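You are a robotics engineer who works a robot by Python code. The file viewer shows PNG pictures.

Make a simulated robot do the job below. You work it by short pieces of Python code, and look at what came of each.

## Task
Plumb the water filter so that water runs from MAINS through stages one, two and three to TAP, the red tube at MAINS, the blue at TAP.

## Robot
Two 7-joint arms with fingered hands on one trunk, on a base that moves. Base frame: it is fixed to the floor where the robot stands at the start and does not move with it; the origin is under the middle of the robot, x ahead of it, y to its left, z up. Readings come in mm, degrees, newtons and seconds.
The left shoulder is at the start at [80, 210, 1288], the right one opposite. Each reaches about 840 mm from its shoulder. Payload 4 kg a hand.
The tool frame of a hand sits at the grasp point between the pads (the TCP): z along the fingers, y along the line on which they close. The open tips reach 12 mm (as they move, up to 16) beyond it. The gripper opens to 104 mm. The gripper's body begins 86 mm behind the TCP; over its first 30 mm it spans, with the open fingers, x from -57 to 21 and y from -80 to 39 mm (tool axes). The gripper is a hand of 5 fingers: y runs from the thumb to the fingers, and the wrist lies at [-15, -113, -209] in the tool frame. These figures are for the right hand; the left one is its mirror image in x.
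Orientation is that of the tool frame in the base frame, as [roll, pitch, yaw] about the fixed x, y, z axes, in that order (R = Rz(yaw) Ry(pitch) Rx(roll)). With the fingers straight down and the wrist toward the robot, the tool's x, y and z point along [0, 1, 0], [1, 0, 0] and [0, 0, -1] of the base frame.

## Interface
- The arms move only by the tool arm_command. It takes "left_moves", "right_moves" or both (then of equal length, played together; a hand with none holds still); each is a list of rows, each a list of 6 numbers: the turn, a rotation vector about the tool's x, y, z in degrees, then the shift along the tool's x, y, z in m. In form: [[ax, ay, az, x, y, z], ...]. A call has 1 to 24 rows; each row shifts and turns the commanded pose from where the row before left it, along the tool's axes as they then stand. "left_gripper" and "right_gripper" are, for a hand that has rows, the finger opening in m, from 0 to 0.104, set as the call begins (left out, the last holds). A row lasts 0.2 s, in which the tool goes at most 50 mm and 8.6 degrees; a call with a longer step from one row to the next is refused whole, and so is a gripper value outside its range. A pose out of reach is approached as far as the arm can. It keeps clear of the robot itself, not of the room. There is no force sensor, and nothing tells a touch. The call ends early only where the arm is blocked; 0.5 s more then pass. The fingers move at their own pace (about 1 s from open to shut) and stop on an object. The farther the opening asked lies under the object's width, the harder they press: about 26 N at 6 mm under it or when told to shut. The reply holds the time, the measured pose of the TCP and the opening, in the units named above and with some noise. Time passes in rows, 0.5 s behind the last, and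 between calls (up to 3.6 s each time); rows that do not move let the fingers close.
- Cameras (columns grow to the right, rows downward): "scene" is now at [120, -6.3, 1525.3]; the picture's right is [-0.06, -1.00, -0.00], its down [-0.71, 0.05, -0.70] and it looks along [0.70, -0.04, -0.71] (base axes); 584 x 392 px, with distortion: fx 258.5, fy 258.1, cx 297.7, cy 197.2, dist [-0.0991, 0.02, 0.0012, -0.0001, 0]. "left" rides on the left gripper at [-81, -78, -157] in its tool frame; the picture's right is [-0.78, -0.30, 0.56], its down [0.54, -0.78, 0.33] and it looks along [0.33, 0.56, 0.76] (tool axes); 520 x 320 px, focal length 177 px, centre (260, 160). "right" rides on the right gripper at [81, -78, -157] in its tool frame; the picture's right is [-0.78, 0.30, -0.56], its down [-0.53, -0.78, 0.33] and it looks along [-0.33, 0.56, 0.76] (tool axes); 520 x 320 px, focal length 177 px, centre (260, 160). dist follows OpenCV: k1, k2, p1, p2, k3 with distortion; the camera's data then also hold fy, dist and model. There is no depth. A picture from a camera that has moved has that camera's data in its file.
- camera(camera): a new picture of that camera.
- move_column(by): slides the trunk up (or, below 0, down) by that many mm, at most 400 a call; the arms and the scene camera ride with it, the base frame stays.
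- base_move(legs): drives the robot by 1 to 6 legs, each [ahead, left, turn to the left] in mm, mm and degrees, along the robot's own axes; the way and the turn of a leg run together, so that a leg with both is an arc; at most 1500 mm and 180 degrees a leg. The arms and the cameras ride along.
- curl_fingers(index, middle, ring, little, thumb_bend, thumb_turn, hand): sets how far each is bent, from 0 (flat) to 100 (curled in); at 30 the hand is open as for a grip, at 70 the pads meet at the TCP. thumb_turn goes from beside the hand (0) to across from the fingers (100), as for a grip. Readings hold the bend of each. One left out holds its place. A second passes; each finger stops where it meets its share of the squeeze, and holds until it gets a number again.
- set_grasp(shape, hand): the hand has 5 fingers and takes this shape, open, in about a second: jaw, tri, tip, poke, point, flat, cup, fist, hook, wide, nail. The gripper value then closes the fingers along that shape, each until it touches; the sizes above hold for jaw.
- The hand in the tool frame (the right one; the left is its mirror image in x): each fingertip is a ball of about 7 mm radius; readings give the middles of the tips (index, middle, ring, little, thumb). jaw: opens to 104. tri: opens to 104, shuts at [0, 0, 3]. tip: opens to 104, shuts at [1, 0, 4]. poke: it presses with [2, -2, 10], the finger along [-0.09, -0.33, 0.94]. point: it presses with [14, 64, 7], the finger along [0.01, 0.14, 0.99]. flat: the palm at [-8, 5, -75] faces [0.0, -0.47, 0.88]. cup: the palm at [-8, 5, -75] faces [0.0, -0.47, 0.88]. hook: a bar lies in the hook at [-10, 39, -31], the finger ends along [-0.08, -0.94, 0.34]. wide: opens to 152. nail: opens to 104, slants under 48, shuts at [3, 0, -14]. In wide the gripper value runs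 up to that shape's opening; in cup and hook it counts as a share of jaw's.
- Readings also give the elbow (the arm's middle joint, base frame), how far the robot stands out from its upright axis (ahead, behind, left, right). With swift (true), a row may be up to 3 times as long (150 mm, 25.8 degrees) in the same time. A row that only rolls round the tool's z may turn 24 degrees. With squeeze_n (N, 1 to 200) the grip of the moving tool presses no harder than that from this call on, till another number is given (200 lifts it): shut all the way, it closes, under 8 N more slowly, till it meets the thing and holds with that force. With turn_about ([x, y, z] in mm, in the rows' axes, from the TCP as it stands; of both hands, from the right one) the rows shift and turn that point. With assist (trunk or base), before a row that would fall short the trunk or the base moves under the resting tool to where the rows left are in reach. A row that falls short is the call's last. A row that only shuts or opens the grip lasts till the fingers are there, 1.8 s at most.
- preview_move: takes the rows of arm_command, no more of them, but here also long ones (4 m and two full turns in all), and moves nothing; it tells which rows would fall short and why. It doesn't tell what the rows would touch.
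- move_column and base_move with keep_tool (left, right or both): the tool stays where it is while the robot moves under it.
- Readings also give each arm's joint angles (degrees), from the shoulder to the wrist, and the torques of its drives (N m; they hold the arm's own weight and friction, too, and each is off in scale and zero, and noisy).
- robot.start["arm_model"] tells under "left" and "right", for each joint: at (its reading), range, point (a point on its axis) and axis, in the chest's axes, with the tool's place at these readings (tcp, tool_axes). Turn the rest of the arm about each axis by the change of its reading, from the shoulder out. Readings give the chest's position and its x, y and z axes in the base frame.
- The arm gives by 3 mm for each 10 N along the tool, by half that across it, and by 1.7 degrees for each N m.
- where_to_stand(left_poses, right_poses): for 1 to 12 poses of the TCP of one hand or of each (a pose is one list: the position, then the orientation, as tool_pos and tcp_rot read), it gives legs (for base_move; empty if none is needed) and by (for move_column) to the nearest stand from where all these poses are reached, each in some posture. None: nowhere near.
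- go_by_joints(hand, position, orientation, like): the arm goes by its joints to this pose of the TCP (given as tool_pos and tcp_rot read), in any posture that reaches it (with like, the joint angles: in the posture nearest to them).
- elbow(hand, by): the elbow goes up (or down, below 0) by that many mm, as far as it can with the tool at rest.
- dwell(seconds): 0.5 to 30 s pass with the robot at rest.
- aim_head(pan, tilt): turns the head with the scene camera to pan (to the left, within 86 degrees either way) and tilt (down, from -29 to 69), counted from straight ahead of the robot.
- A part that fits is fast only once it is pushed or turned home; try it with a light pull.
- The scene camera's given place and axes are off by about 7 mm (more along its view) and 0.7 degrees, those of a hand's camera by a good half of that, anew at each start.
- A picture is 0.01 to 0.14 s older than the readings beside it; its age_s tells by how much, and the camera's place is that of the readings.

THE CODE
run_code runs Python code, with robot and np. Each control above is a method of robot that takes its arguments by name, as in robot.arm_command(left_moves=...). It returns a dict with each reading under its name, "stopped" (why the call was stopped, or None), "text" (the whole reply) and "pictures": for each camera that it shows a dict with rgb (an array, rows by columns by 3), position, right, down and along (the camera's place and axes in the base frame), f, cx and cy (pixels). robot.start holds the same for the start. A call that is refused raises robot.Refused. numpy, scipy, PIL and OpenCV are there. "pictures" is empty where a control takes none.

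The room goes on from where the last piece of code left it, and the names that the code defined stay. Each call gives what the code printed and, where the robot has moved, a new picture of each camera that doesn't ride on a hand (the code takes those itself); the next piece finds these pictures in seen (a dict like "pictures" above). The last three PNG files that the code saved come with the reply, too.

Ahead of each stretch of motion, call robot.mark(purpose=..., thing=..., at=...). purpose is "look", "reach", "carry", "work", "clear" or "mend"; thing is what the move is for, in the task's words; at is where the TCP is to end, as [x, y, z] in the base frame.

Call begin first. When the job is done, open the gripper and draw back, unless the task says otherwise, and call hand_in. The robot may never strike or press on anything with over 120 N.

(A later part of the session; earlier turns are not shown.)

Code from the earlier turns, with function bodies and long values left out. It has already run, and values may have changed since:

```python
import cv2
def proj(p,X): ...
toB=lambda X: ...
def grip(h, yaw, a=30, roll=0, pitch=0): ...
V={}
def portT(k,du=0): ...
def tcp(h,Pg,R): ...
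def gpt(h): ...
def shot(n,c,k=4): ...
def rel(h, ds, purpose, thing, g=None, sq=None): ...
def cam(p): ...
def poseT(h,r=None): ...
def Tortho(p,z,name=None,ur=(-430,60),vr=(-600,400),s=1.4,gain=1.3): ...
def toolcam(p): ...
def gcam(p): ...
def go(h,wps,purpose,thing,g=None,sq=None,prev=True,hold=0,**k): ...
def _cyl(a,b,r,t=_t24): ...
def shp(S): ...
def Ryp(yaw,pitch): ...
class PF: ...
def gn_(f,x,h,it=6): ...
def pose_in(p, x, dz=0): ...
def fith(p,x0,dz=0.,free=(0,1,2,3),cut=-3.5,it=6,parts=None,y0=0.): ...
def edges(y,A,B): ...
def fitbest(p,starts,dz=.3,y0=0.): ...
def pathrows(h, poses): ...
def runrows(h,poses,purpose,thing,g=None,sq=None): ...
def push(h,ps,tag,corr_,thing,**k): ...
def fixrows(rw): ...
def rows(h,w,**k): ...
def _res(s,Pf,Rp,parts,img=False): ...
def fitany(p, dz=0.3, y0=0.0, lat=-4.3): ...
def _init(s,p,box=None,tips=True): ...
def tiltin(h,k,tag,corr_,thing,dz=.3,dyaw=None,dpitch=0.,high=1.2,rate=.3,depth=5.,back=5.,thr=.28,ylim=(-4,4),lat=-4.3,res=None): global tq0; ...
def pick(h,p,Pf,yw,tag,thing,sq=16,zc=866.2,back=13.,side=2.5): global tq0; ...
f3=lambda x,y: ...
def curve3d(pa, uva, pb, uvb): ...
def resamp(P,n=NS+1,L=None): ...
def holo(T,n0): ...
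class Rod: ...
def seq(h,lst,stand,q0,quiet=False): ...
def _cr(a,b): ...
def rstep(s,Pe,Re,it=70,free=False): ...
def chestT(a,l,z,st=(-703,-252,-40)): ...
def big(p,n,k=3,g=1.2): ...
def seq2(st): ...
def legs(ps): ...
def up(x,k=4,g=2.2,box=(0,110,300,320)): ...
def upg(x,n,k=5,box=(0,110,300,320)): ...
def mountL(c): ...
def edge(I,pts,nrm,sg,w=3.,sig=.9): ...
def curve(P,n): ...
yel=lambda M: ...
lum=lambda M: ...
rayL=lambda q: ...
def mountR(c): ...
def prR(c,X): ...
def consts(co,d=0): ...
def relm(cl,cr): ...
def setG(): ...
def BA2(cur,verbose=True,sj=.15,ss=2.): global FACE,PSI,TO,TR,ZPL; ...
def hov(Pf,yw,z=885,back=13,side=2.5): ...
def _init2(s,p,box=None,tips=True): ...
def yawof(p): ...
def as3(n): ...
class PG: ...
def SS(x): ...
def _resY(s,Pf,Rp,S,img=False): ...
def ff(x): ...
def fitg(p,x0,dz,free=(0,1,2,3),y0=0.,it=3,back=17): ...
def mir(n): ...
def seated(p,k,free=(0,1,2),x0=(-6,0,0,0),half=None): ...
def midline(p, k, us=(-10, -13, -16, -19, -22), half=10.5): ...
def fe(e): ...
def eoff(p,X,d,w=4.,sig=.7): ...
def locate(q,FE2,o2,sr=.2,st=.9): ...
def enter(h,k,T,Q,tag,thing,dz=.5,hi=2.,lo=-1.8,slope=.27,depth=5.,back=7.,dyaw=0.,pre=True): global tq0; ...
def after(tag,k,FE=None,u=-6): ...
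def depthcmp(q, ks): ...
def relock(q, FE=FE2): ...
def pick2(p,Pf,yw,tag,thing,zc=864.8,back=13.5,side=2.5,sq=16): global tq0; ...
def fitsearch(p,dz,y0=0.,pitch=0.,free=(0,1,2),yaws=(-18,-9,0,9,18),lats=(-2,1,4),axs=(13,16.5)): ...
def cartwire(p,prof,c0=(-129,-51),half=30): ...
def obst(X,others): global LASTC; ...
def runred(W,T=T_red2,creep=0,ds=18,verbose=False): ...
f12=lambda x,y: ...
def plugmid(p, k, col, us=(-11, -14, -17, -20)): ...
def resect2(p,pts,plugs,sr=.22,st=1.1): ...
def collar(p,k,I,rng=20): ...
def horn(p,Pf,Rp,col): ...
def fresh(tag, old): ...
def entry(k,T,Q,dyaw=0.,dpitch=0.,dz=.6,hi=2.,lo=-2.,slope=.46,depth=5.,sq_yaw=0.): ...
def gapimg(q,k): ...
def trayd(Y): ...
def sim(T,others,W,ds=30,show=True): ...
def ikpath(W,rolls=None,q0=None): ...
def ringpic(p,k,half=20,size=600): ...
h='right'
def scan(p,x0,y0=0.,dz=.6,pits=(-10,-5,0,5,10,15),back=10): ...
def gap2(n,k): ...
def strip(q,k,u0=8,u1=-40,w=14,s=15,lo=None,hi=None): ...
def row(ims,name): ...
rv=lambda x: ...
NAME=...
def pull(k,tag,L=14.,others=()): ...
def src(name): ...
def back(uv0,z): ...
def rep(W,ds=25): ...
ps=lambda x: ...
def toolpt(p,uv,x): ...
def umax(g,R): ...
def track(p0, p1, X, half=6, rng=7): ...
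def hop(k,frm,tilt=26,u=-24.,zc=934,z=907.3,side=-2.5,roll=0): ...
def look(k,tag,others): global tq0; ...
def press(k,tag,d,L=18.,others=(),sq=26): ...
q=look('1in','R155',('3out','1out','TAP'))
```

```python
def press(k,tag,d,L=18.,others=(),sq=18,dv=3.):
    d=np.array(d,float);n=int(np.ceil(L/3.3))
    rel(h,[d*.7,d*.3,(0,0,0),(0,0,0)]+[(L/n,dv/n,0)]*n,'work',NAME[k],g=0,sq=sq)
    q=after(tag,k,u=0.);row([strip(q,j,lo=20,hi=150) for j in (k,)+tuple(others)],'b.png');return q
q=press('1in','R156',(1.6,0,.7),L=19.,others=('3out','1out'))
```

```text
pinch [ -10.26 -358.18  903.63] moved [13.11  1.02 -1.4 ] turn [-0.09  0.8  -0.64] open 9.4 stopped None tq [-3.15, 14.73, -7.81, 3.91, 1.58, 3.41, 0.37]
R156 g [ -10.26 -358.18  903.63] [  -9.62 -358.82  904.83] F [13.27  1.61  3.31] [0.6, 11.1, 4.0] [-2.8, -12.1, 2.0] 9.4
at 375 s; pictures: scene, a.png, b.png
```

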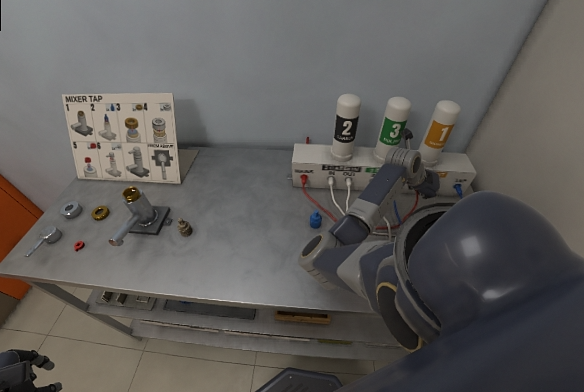

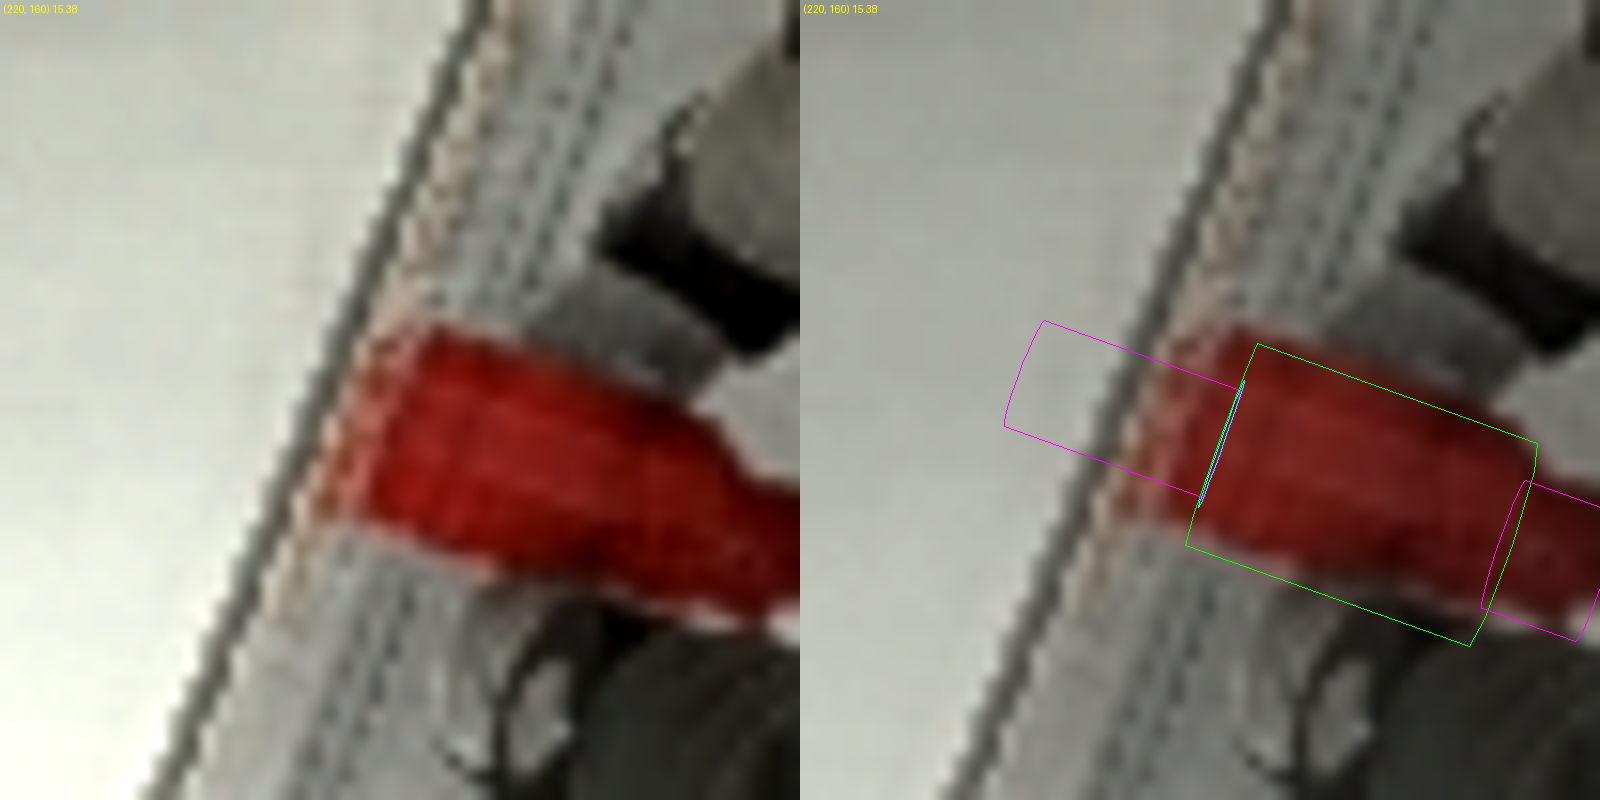

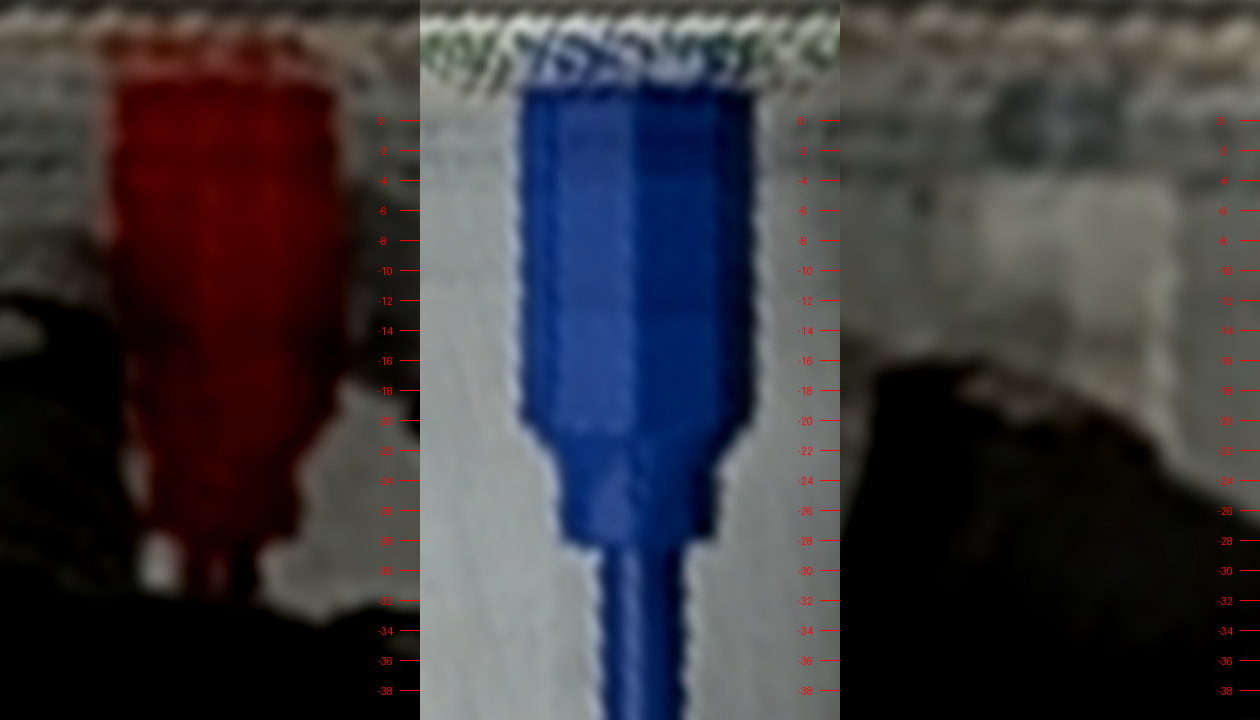

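```python
rel(h,[(2,0,0),(0,0,0),(-5,-.7,0),(-5,-.7,0),(-5,-.6,0)],'work',NAME['1in'])
q=after('R157','1in',u=0.)
hop('1out','1in',u=-23.,side=-1.5,z=907.5);q=look('1out','R158',('1in','TAP'))
```

```text
pinch [ -11.86 -356.68  898.75] moved [-1.67  1.42 -4.9 ] turn [ 0.27 -0.4   0.93] open 8.1 stopped None tq [-0.04, 10.61, -4.51, 8.01, -0.95, 1.19, 0.06]
R157 g [ -11.86 -356.68  898.75] [ -10.96 -357.73  899.67] F [-5.    1.52  9.52] [1.3, 8.6, 4.4] [3.2, -10.1, 2.1] 8.1
pinch [ -14.28 -357.27  904.88] moved [-2.44 -0.56  6.1 ] turn [-0.09 -0.4  -0.34] open 29.5 stopped None tq [-0.03, 9.0, -2.96, 4.37, -0.36, 0.82, 0.01]
6 rows; pinch [ -20.34 -414.46  906.48] err [ 2.66 -0.23 -1.02] rot err [-0.12  0.05  0.09] open 27.8 q [23.5, 40.2, 59.4, 81.6, -47.4, -59.8, 57.0] elb [-336.  -92. 1016.]
R158 g [ -20.34 -414.46  906.48] [ -20.94 -413.92  907.15] F [0. 0. 0.] [-0.1, 20.9, 4.0] [0.4, -22.9, 3.1] 27.8
at 379 s; pictures: scene, a.png, b.png
```

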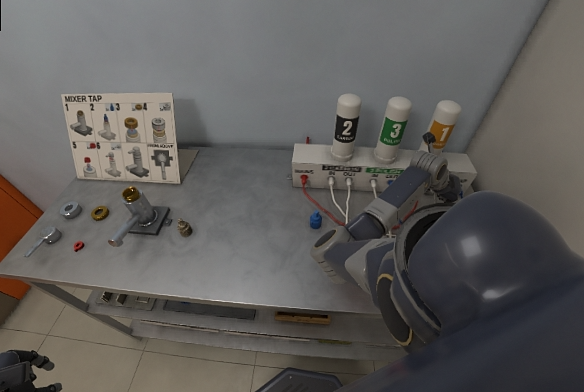

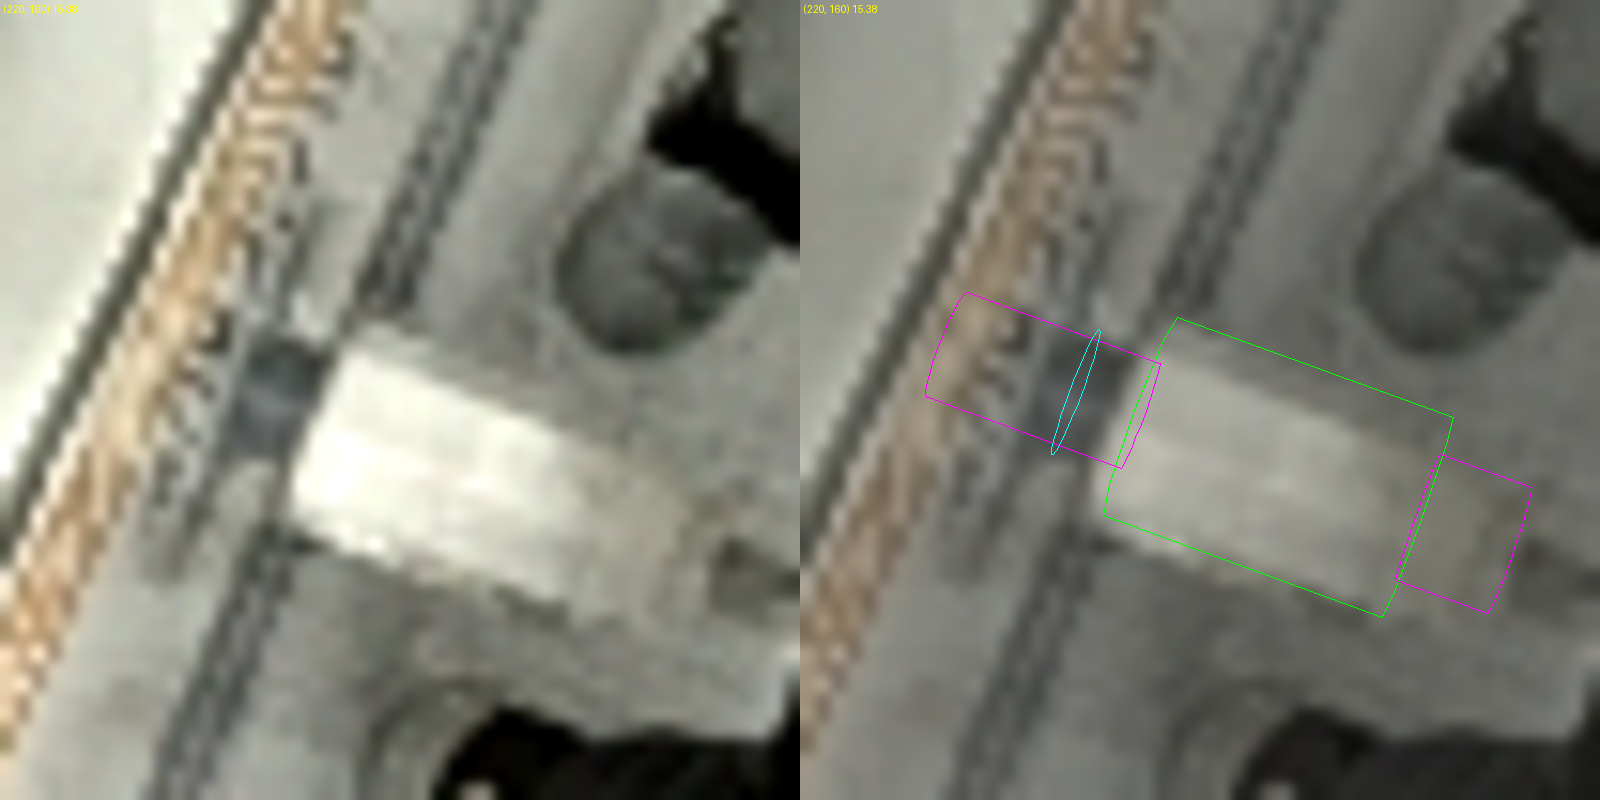

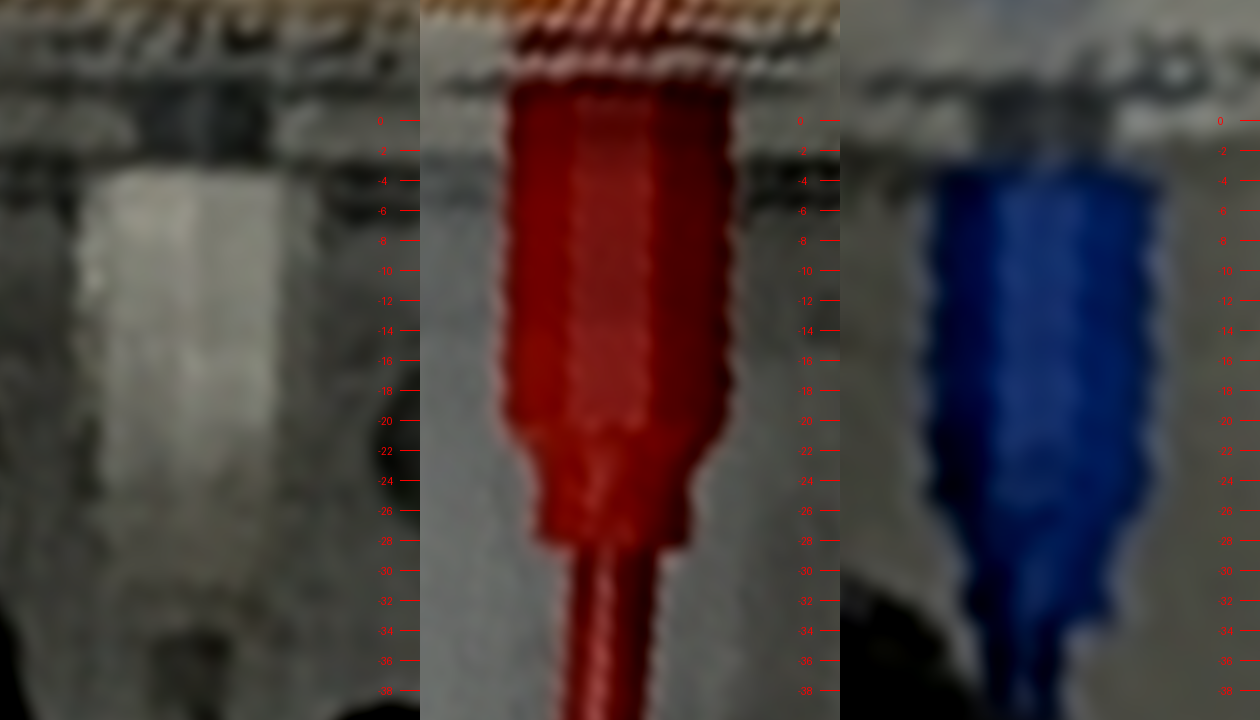

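```python
q=press('1out','R159',(.8,0,.7),L=19.5,others=('1in','TAP'))
```

```text
pinch [ -12.24 -413.79  908.15] moved [8.17 0.72 1.71] turn [-0.09  0.6  -0.64] open 8.4 stopped None tq [-4.78, 15.13, -7.48, 2.31, 2.23, 3.29, 0.44]
R159 g [ -12.24 -413.79  908.15] [  -9.98 -415.26  908.96] F [16.33  1.49 -0.02] [0.3, 12.3, 3.9] [-3.8, -11.9, 2.4] 8.4
at 383 s; pictures: scene, a.png, b.png
```

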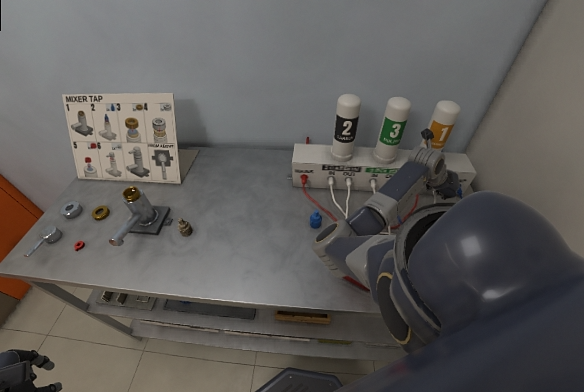

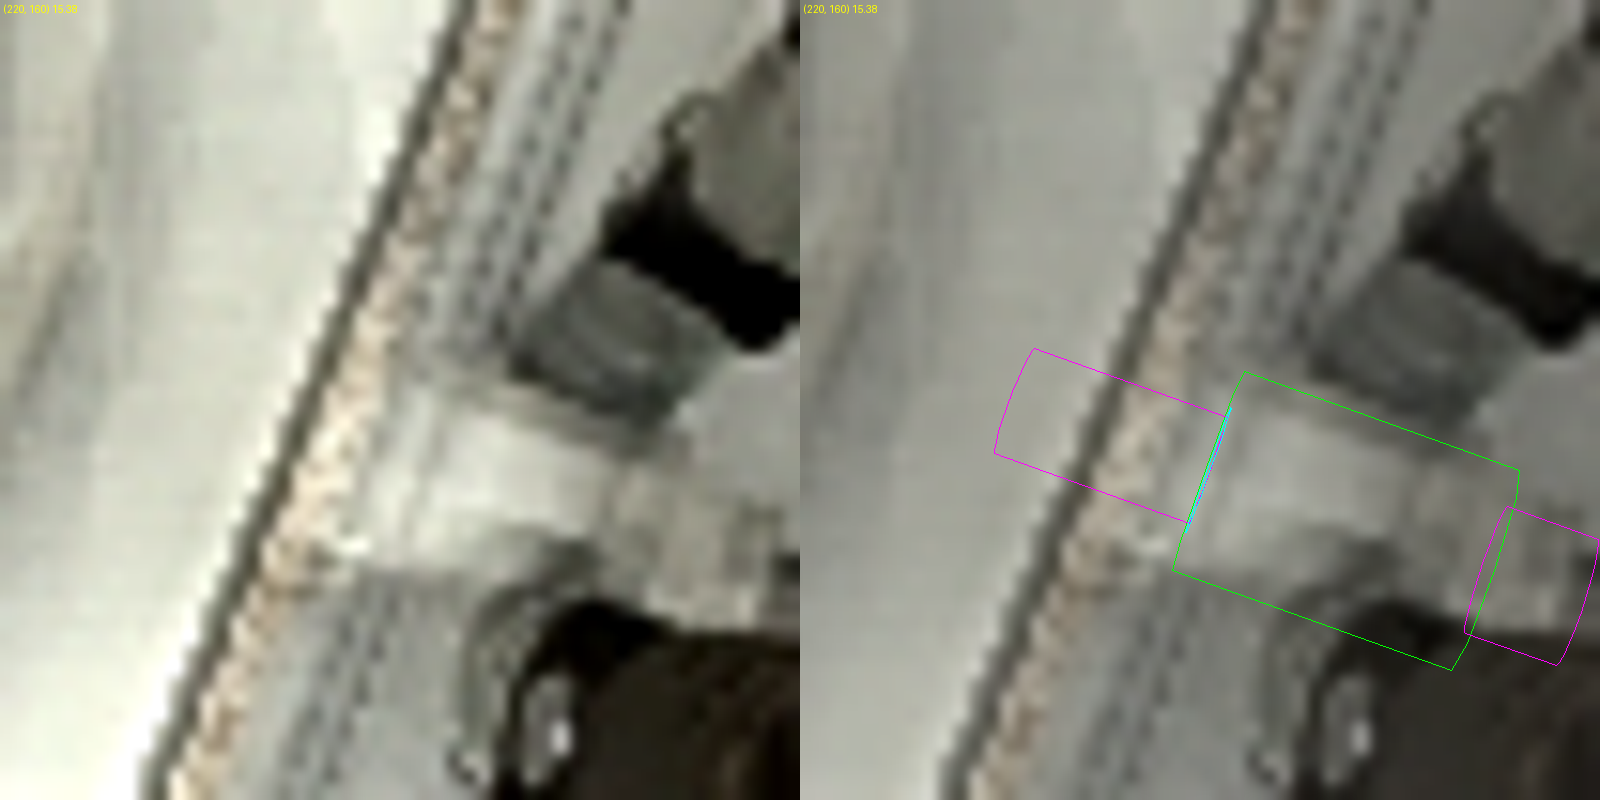

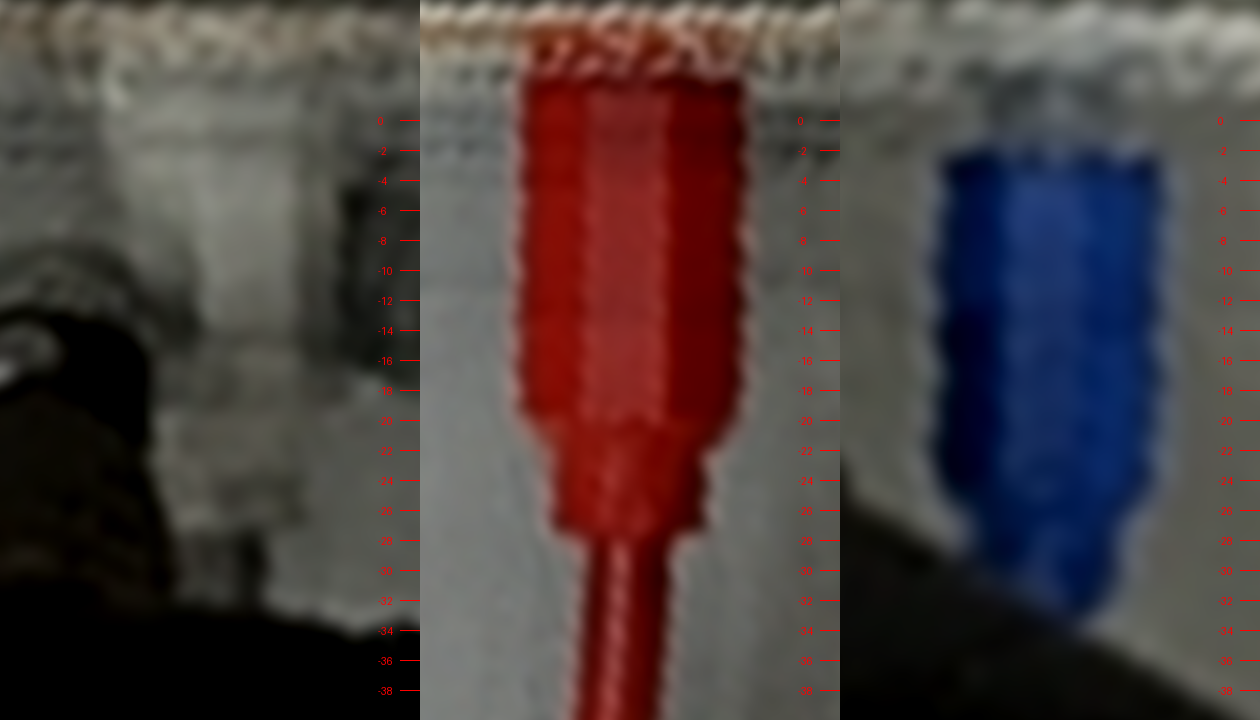

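```python
rel(h,[(-5,-.7,0),(-5,-.7,0),(-4.5,-.6,0)],'work',NAME['1out'])
q=after('R160','1out',u=0.)
hop('TAP','1out',u=-23.,side=-1.5,z=907.5);q=look('TAP','R161',('1out',))
```

```text
pinch [ -14.9  -414.88  909.69] moved [-2.74 -1.12  1.49] turn [-0.09 -0.7   0.66] open 8.5 stopped None tq [-0.29, 9.22, -3.24, 4.53, -0.14, 0.29, -0.12]
R160 g [ -14.9  -414.88  909.69] [ -14.63 -414.08  908.13] F [-2.27  2.76  0.54] [0.3, 12.3, 3.9] [-0.1, -13.4, 3.5] 8.5
pinch [ -15.42 -411.6   907.48] moved [-0.52  3.26 -2.2 ] turn [0.18 0.1  0.09] open 22.4 stopped None tq [0.22, 10.03, -3.33, 4.3, -0.27, 0.96, 0.0]
6 rows; pinch [ -23.3  -504.02  908.41] err [-0.28 -2.98  0.92] rot err [ 0.06  0.13 -0.31] open 25.7 q [39.7, 47.0, 58.6, 71.5, -44.1, -54.5, 46.0] elb [-295. -144. 1036.]
R161 g [ -23.3  -504.02  908.41] [ -21.98 -504.72  908.55] F [0. 0. 0.] [0.0, 20.9, 3.9] [-0.5, -20.9, 3.0] 25.7
at 386 s; pictures: scene, a.png, b.png
```

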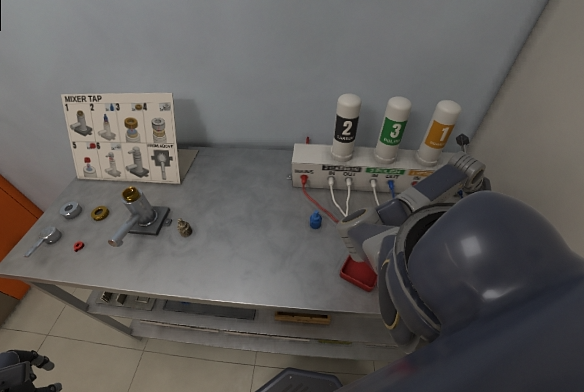

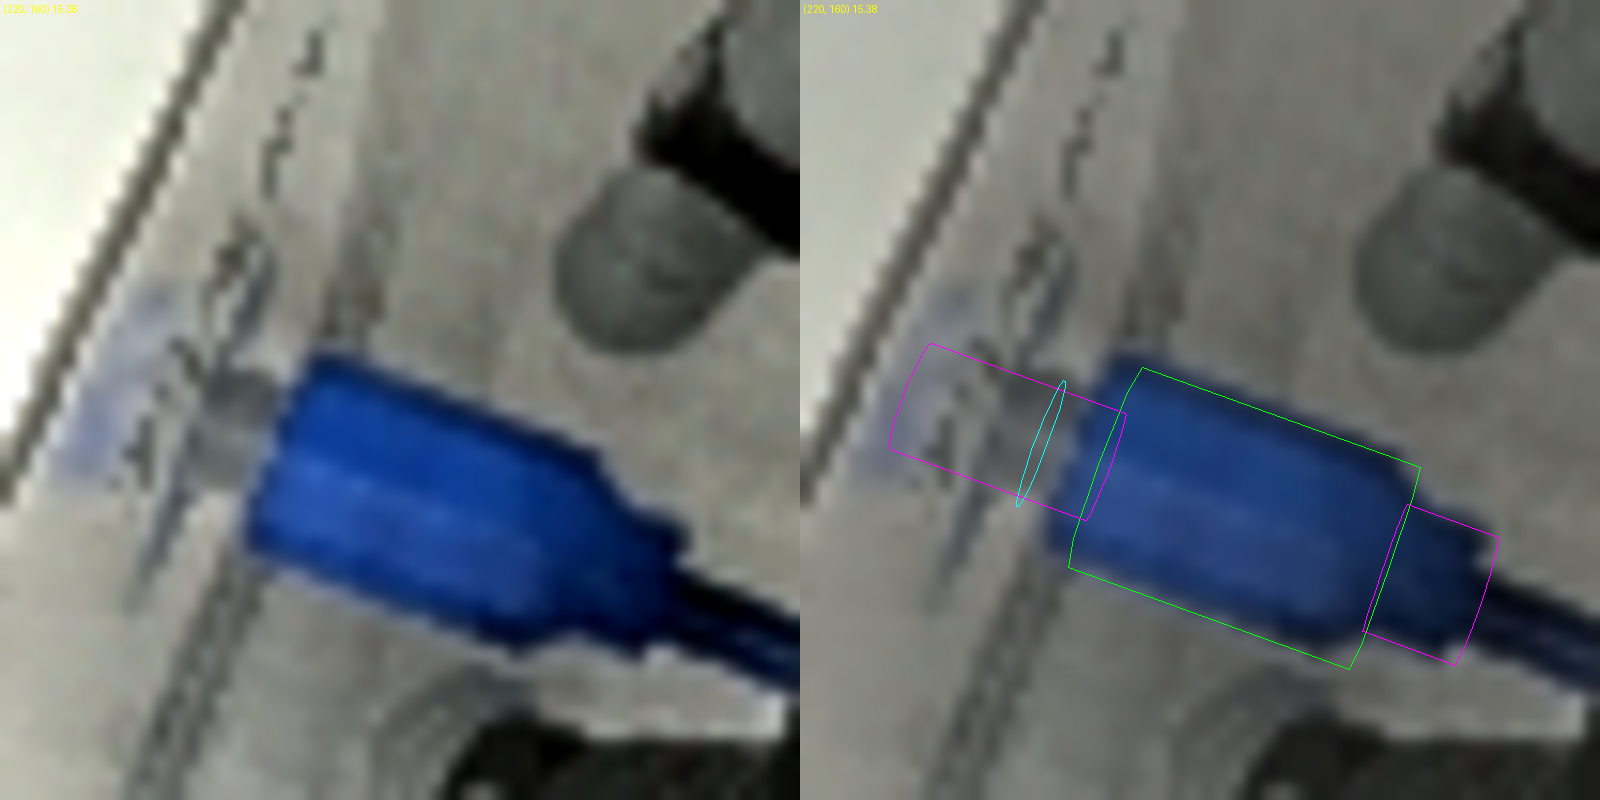

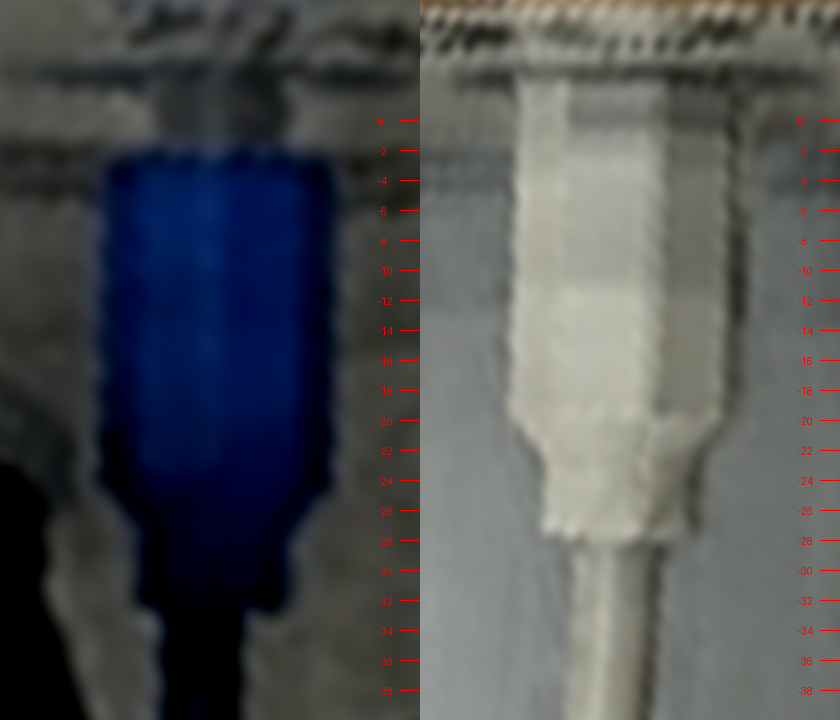

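```python
q=press('TAP','R162',(2.6,2.8,-1.2),L=19.,others=('1out',))
```

```text
pinch [ -10.89 -501.    907.78] moved [12.48  3.06 -0.6 ] turn [-0.08  0.6  -0.54] open 10.3 stopped None tq [-5.85, 15.62, -6.76, 1.58, 2.36, 2.51, 0.35]
R162 g [ -10.89 -501.    907.78] [  -8.78 -500.37  908.4 ] F [13.7   2.24  0.01] [0.6, 12.1, 3.8] [-3.1, -11.7, 2.1] 10.3
at 389 s; pictures: scene, a.png, b.png
```

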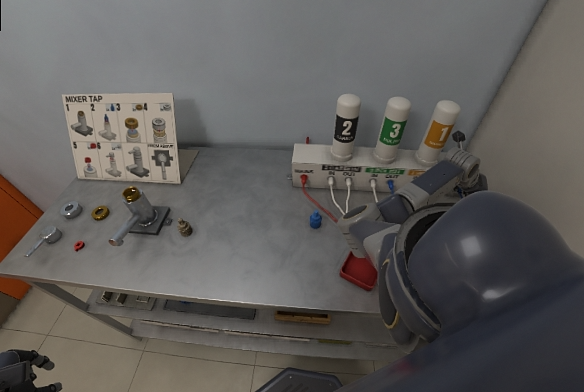

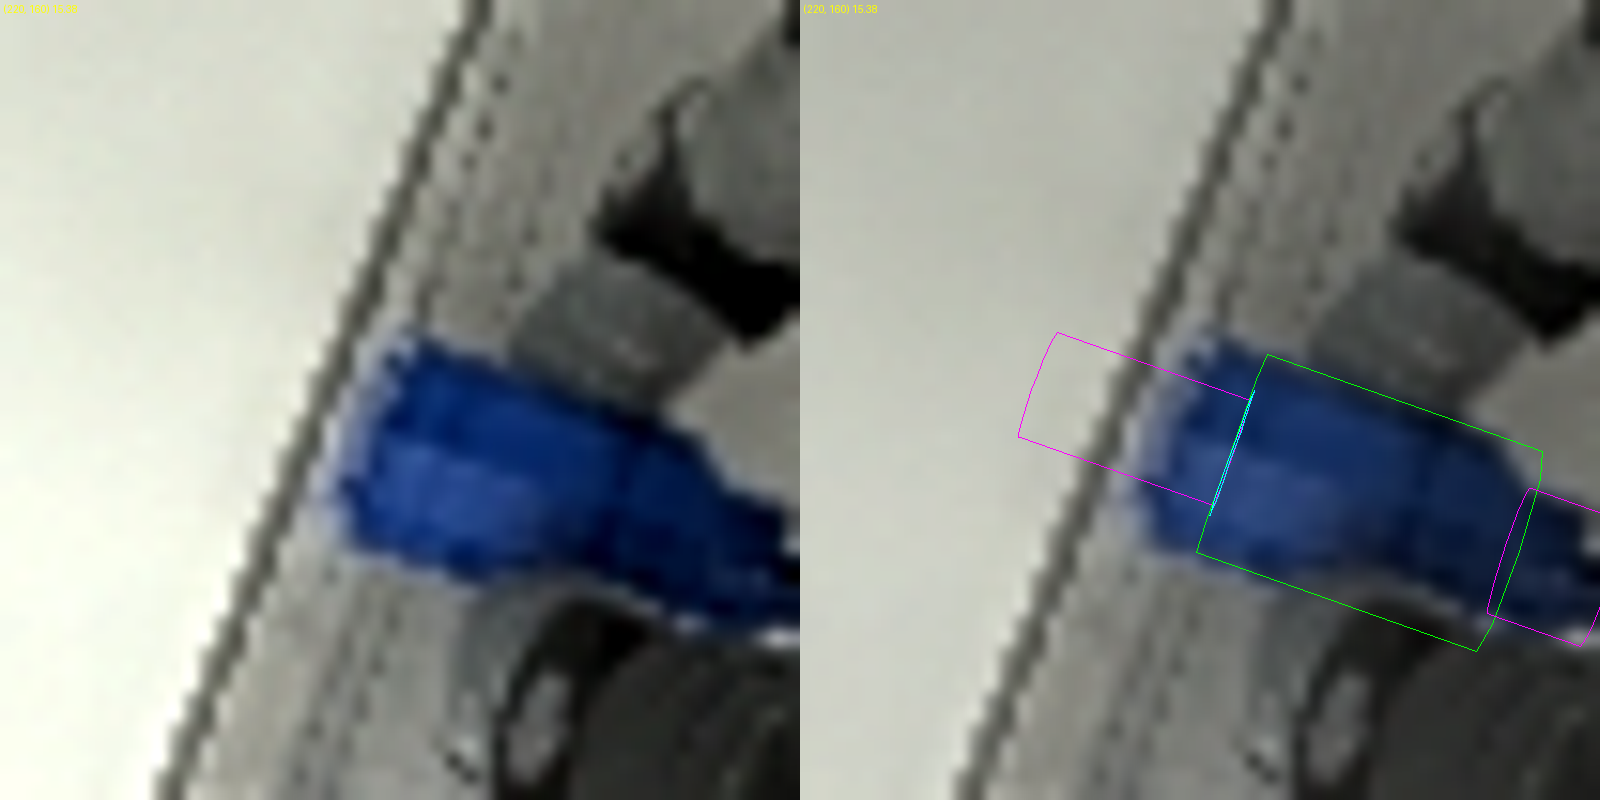

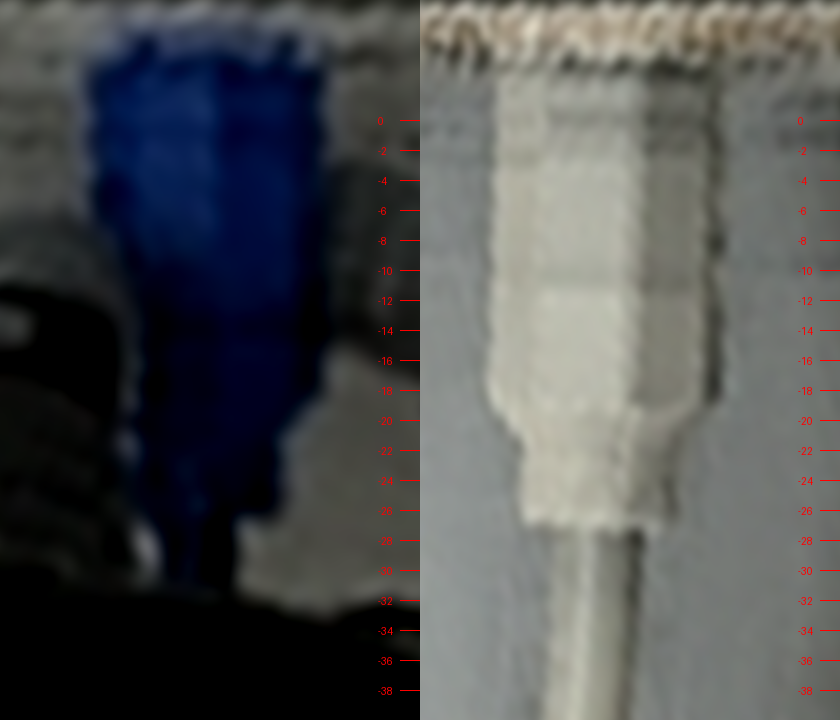

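```python
p=V['R162'];P0,R0=toolcam(p);c=cam(p)
hm=np.zeros((320,520),np.uint8);cv2.fillPoly(hm,[np.array([(250,170),(295,130),(325,126),(405,195),(460,195),(520,215),(520,320),(360,320),(320,225),(275,240),(240,220)],np.int32)],1);dist=cv2.distanceTransform(1-hm,cv2.DIST_L2,3)
out=[]
for g in[(-200,-330,1010),(-240,-280,1020),(-260,-230,1040),(-220,-200,1000),(-200,-120,1000),(-280,-300,1060)]:
    for yw in(0,20,40,60):
        for a in(10,25,40):
            R=grip(h,yw,a);P=tcp(h,np.array(g,float),R);X=np.array([portT(k,-12) for k in NAME]);Xc=P0+((X-P)@R)@R0.T;uv=proj(c,toB(Xc))
            m=min(uv[:,0].min(),uv[:,1].min(),319-uv[:,1].max(),519-uv[:,0].max())
            if m>5: out.append((min(m,dist[uv[:,1].astype(int),uv[:,0].astype(int)].min()),g,yw,a))
for o_ in sorted(out,reverse=True)[:12]: print(o_)
```

```text
(np.float32(60.249226), (-200, -120, 1000), 20, 25)
(np.float64(59.204029132625394), (-200, -120, 1000), 0, 25)
(np.float64(55.275010049372725), (-200, -120, 1000), 0, 40)
(np.float32(52.988422), (-220, -200, 1000), 20, 40)
(np.float32(52.03342), (-260, -230, 1040), 20, 40)
(np.float32(46.14192), (-200, -120, 1000), 20, 40)
(np.float64(44.907301181524105), (-200, -120, 1000), 20, 10)
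(np.float32(39.225204), (-260, -230, 1040), 40, 25)
(np.float32(38.200012), (-220, -200, 1000), 40, 25)
(np.float32(34.380005), (-200, -120, 1000), 40, 10)
(np.float32(32.034607), (-280, -300, 1060), 40, 40)
(np.float32(31.423698), (-220, -200, 1000), 40, 40)
at 389 s; pictures: none, as the robot has not moved
```

```python
rel(h,[(2,0,0),(0,0,0),(-5,-.7,0),(-5,-.7,0),(-5.5,-.6,0)],'work',NAME['TAP'])
q=after('R163','TAP',u=0.)
rel(h,[(1.5,0,0),(0,0,0)],'clear',NAME['TAP'],g=34)
g0=gpt(h);R0=poseT(h)[1]
go(h,[(g0+[-6,0,20],R0,18),(np.array([-70,-470,965.]),grip(h,2,26),36),(np.array([-170,-300,1005.]),grip(h,12,26),46),(np.array([-220,-150,1010.]),grip(h,20,25),40)],'clear','water filter')
p=shot('R164',h,6);s_=shot('S164','scene',6);big(p,'a.png',3,1.2)
row([strip(V['R163'],'TAP',lo=20,hi=150)]+[strip(p,k,lo=25,hi=200,w=12,s=8) for k in NAME],'b.png')
Tortho(s_,867.3,'c.png',ur=(-420,60),vr=(-520,160),s=2)
```

```text
pinch [ -14.5  -500.58  906.12] moved [-3.69  0.38 -1.71] turn [-0.  -0.7  0.8] open 9.3 stopped None tq [0.12, 10.12, -2.91, 4.18, -0.06, 0.4, -0.1]
R163 g [ -14.5  -500.58  906.12] [ -12.55 -501.78  907.4 ] F [-2.14  1.9  -0.31] [1.1, 12.3, 5.3] [0.4, -12.8, 2.0] 9.3
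pinch [ -13.58 -498.82  906.6 ] moved [0.94 1.76 0.5 ] turn [ 0.09  0.3  -0.06] open 23.7 stopped None tq [0.01, 11.55, -3.35, 4.65, -0.11, 0.91, 0.0]
14 rows; pinch [-219.86 -150.71 1009.95] err [ 0.14 -0.67 -0.05] rot err [-0.27 -0.01 -0.37] open 37.4 q [-45.9, 6.9, 58.7, 138.3, -50.1, -110.8, 73.6] elb [-521. -136.  951.]
at 395 s; pictures: scene, a.png, b.png, c.png
```

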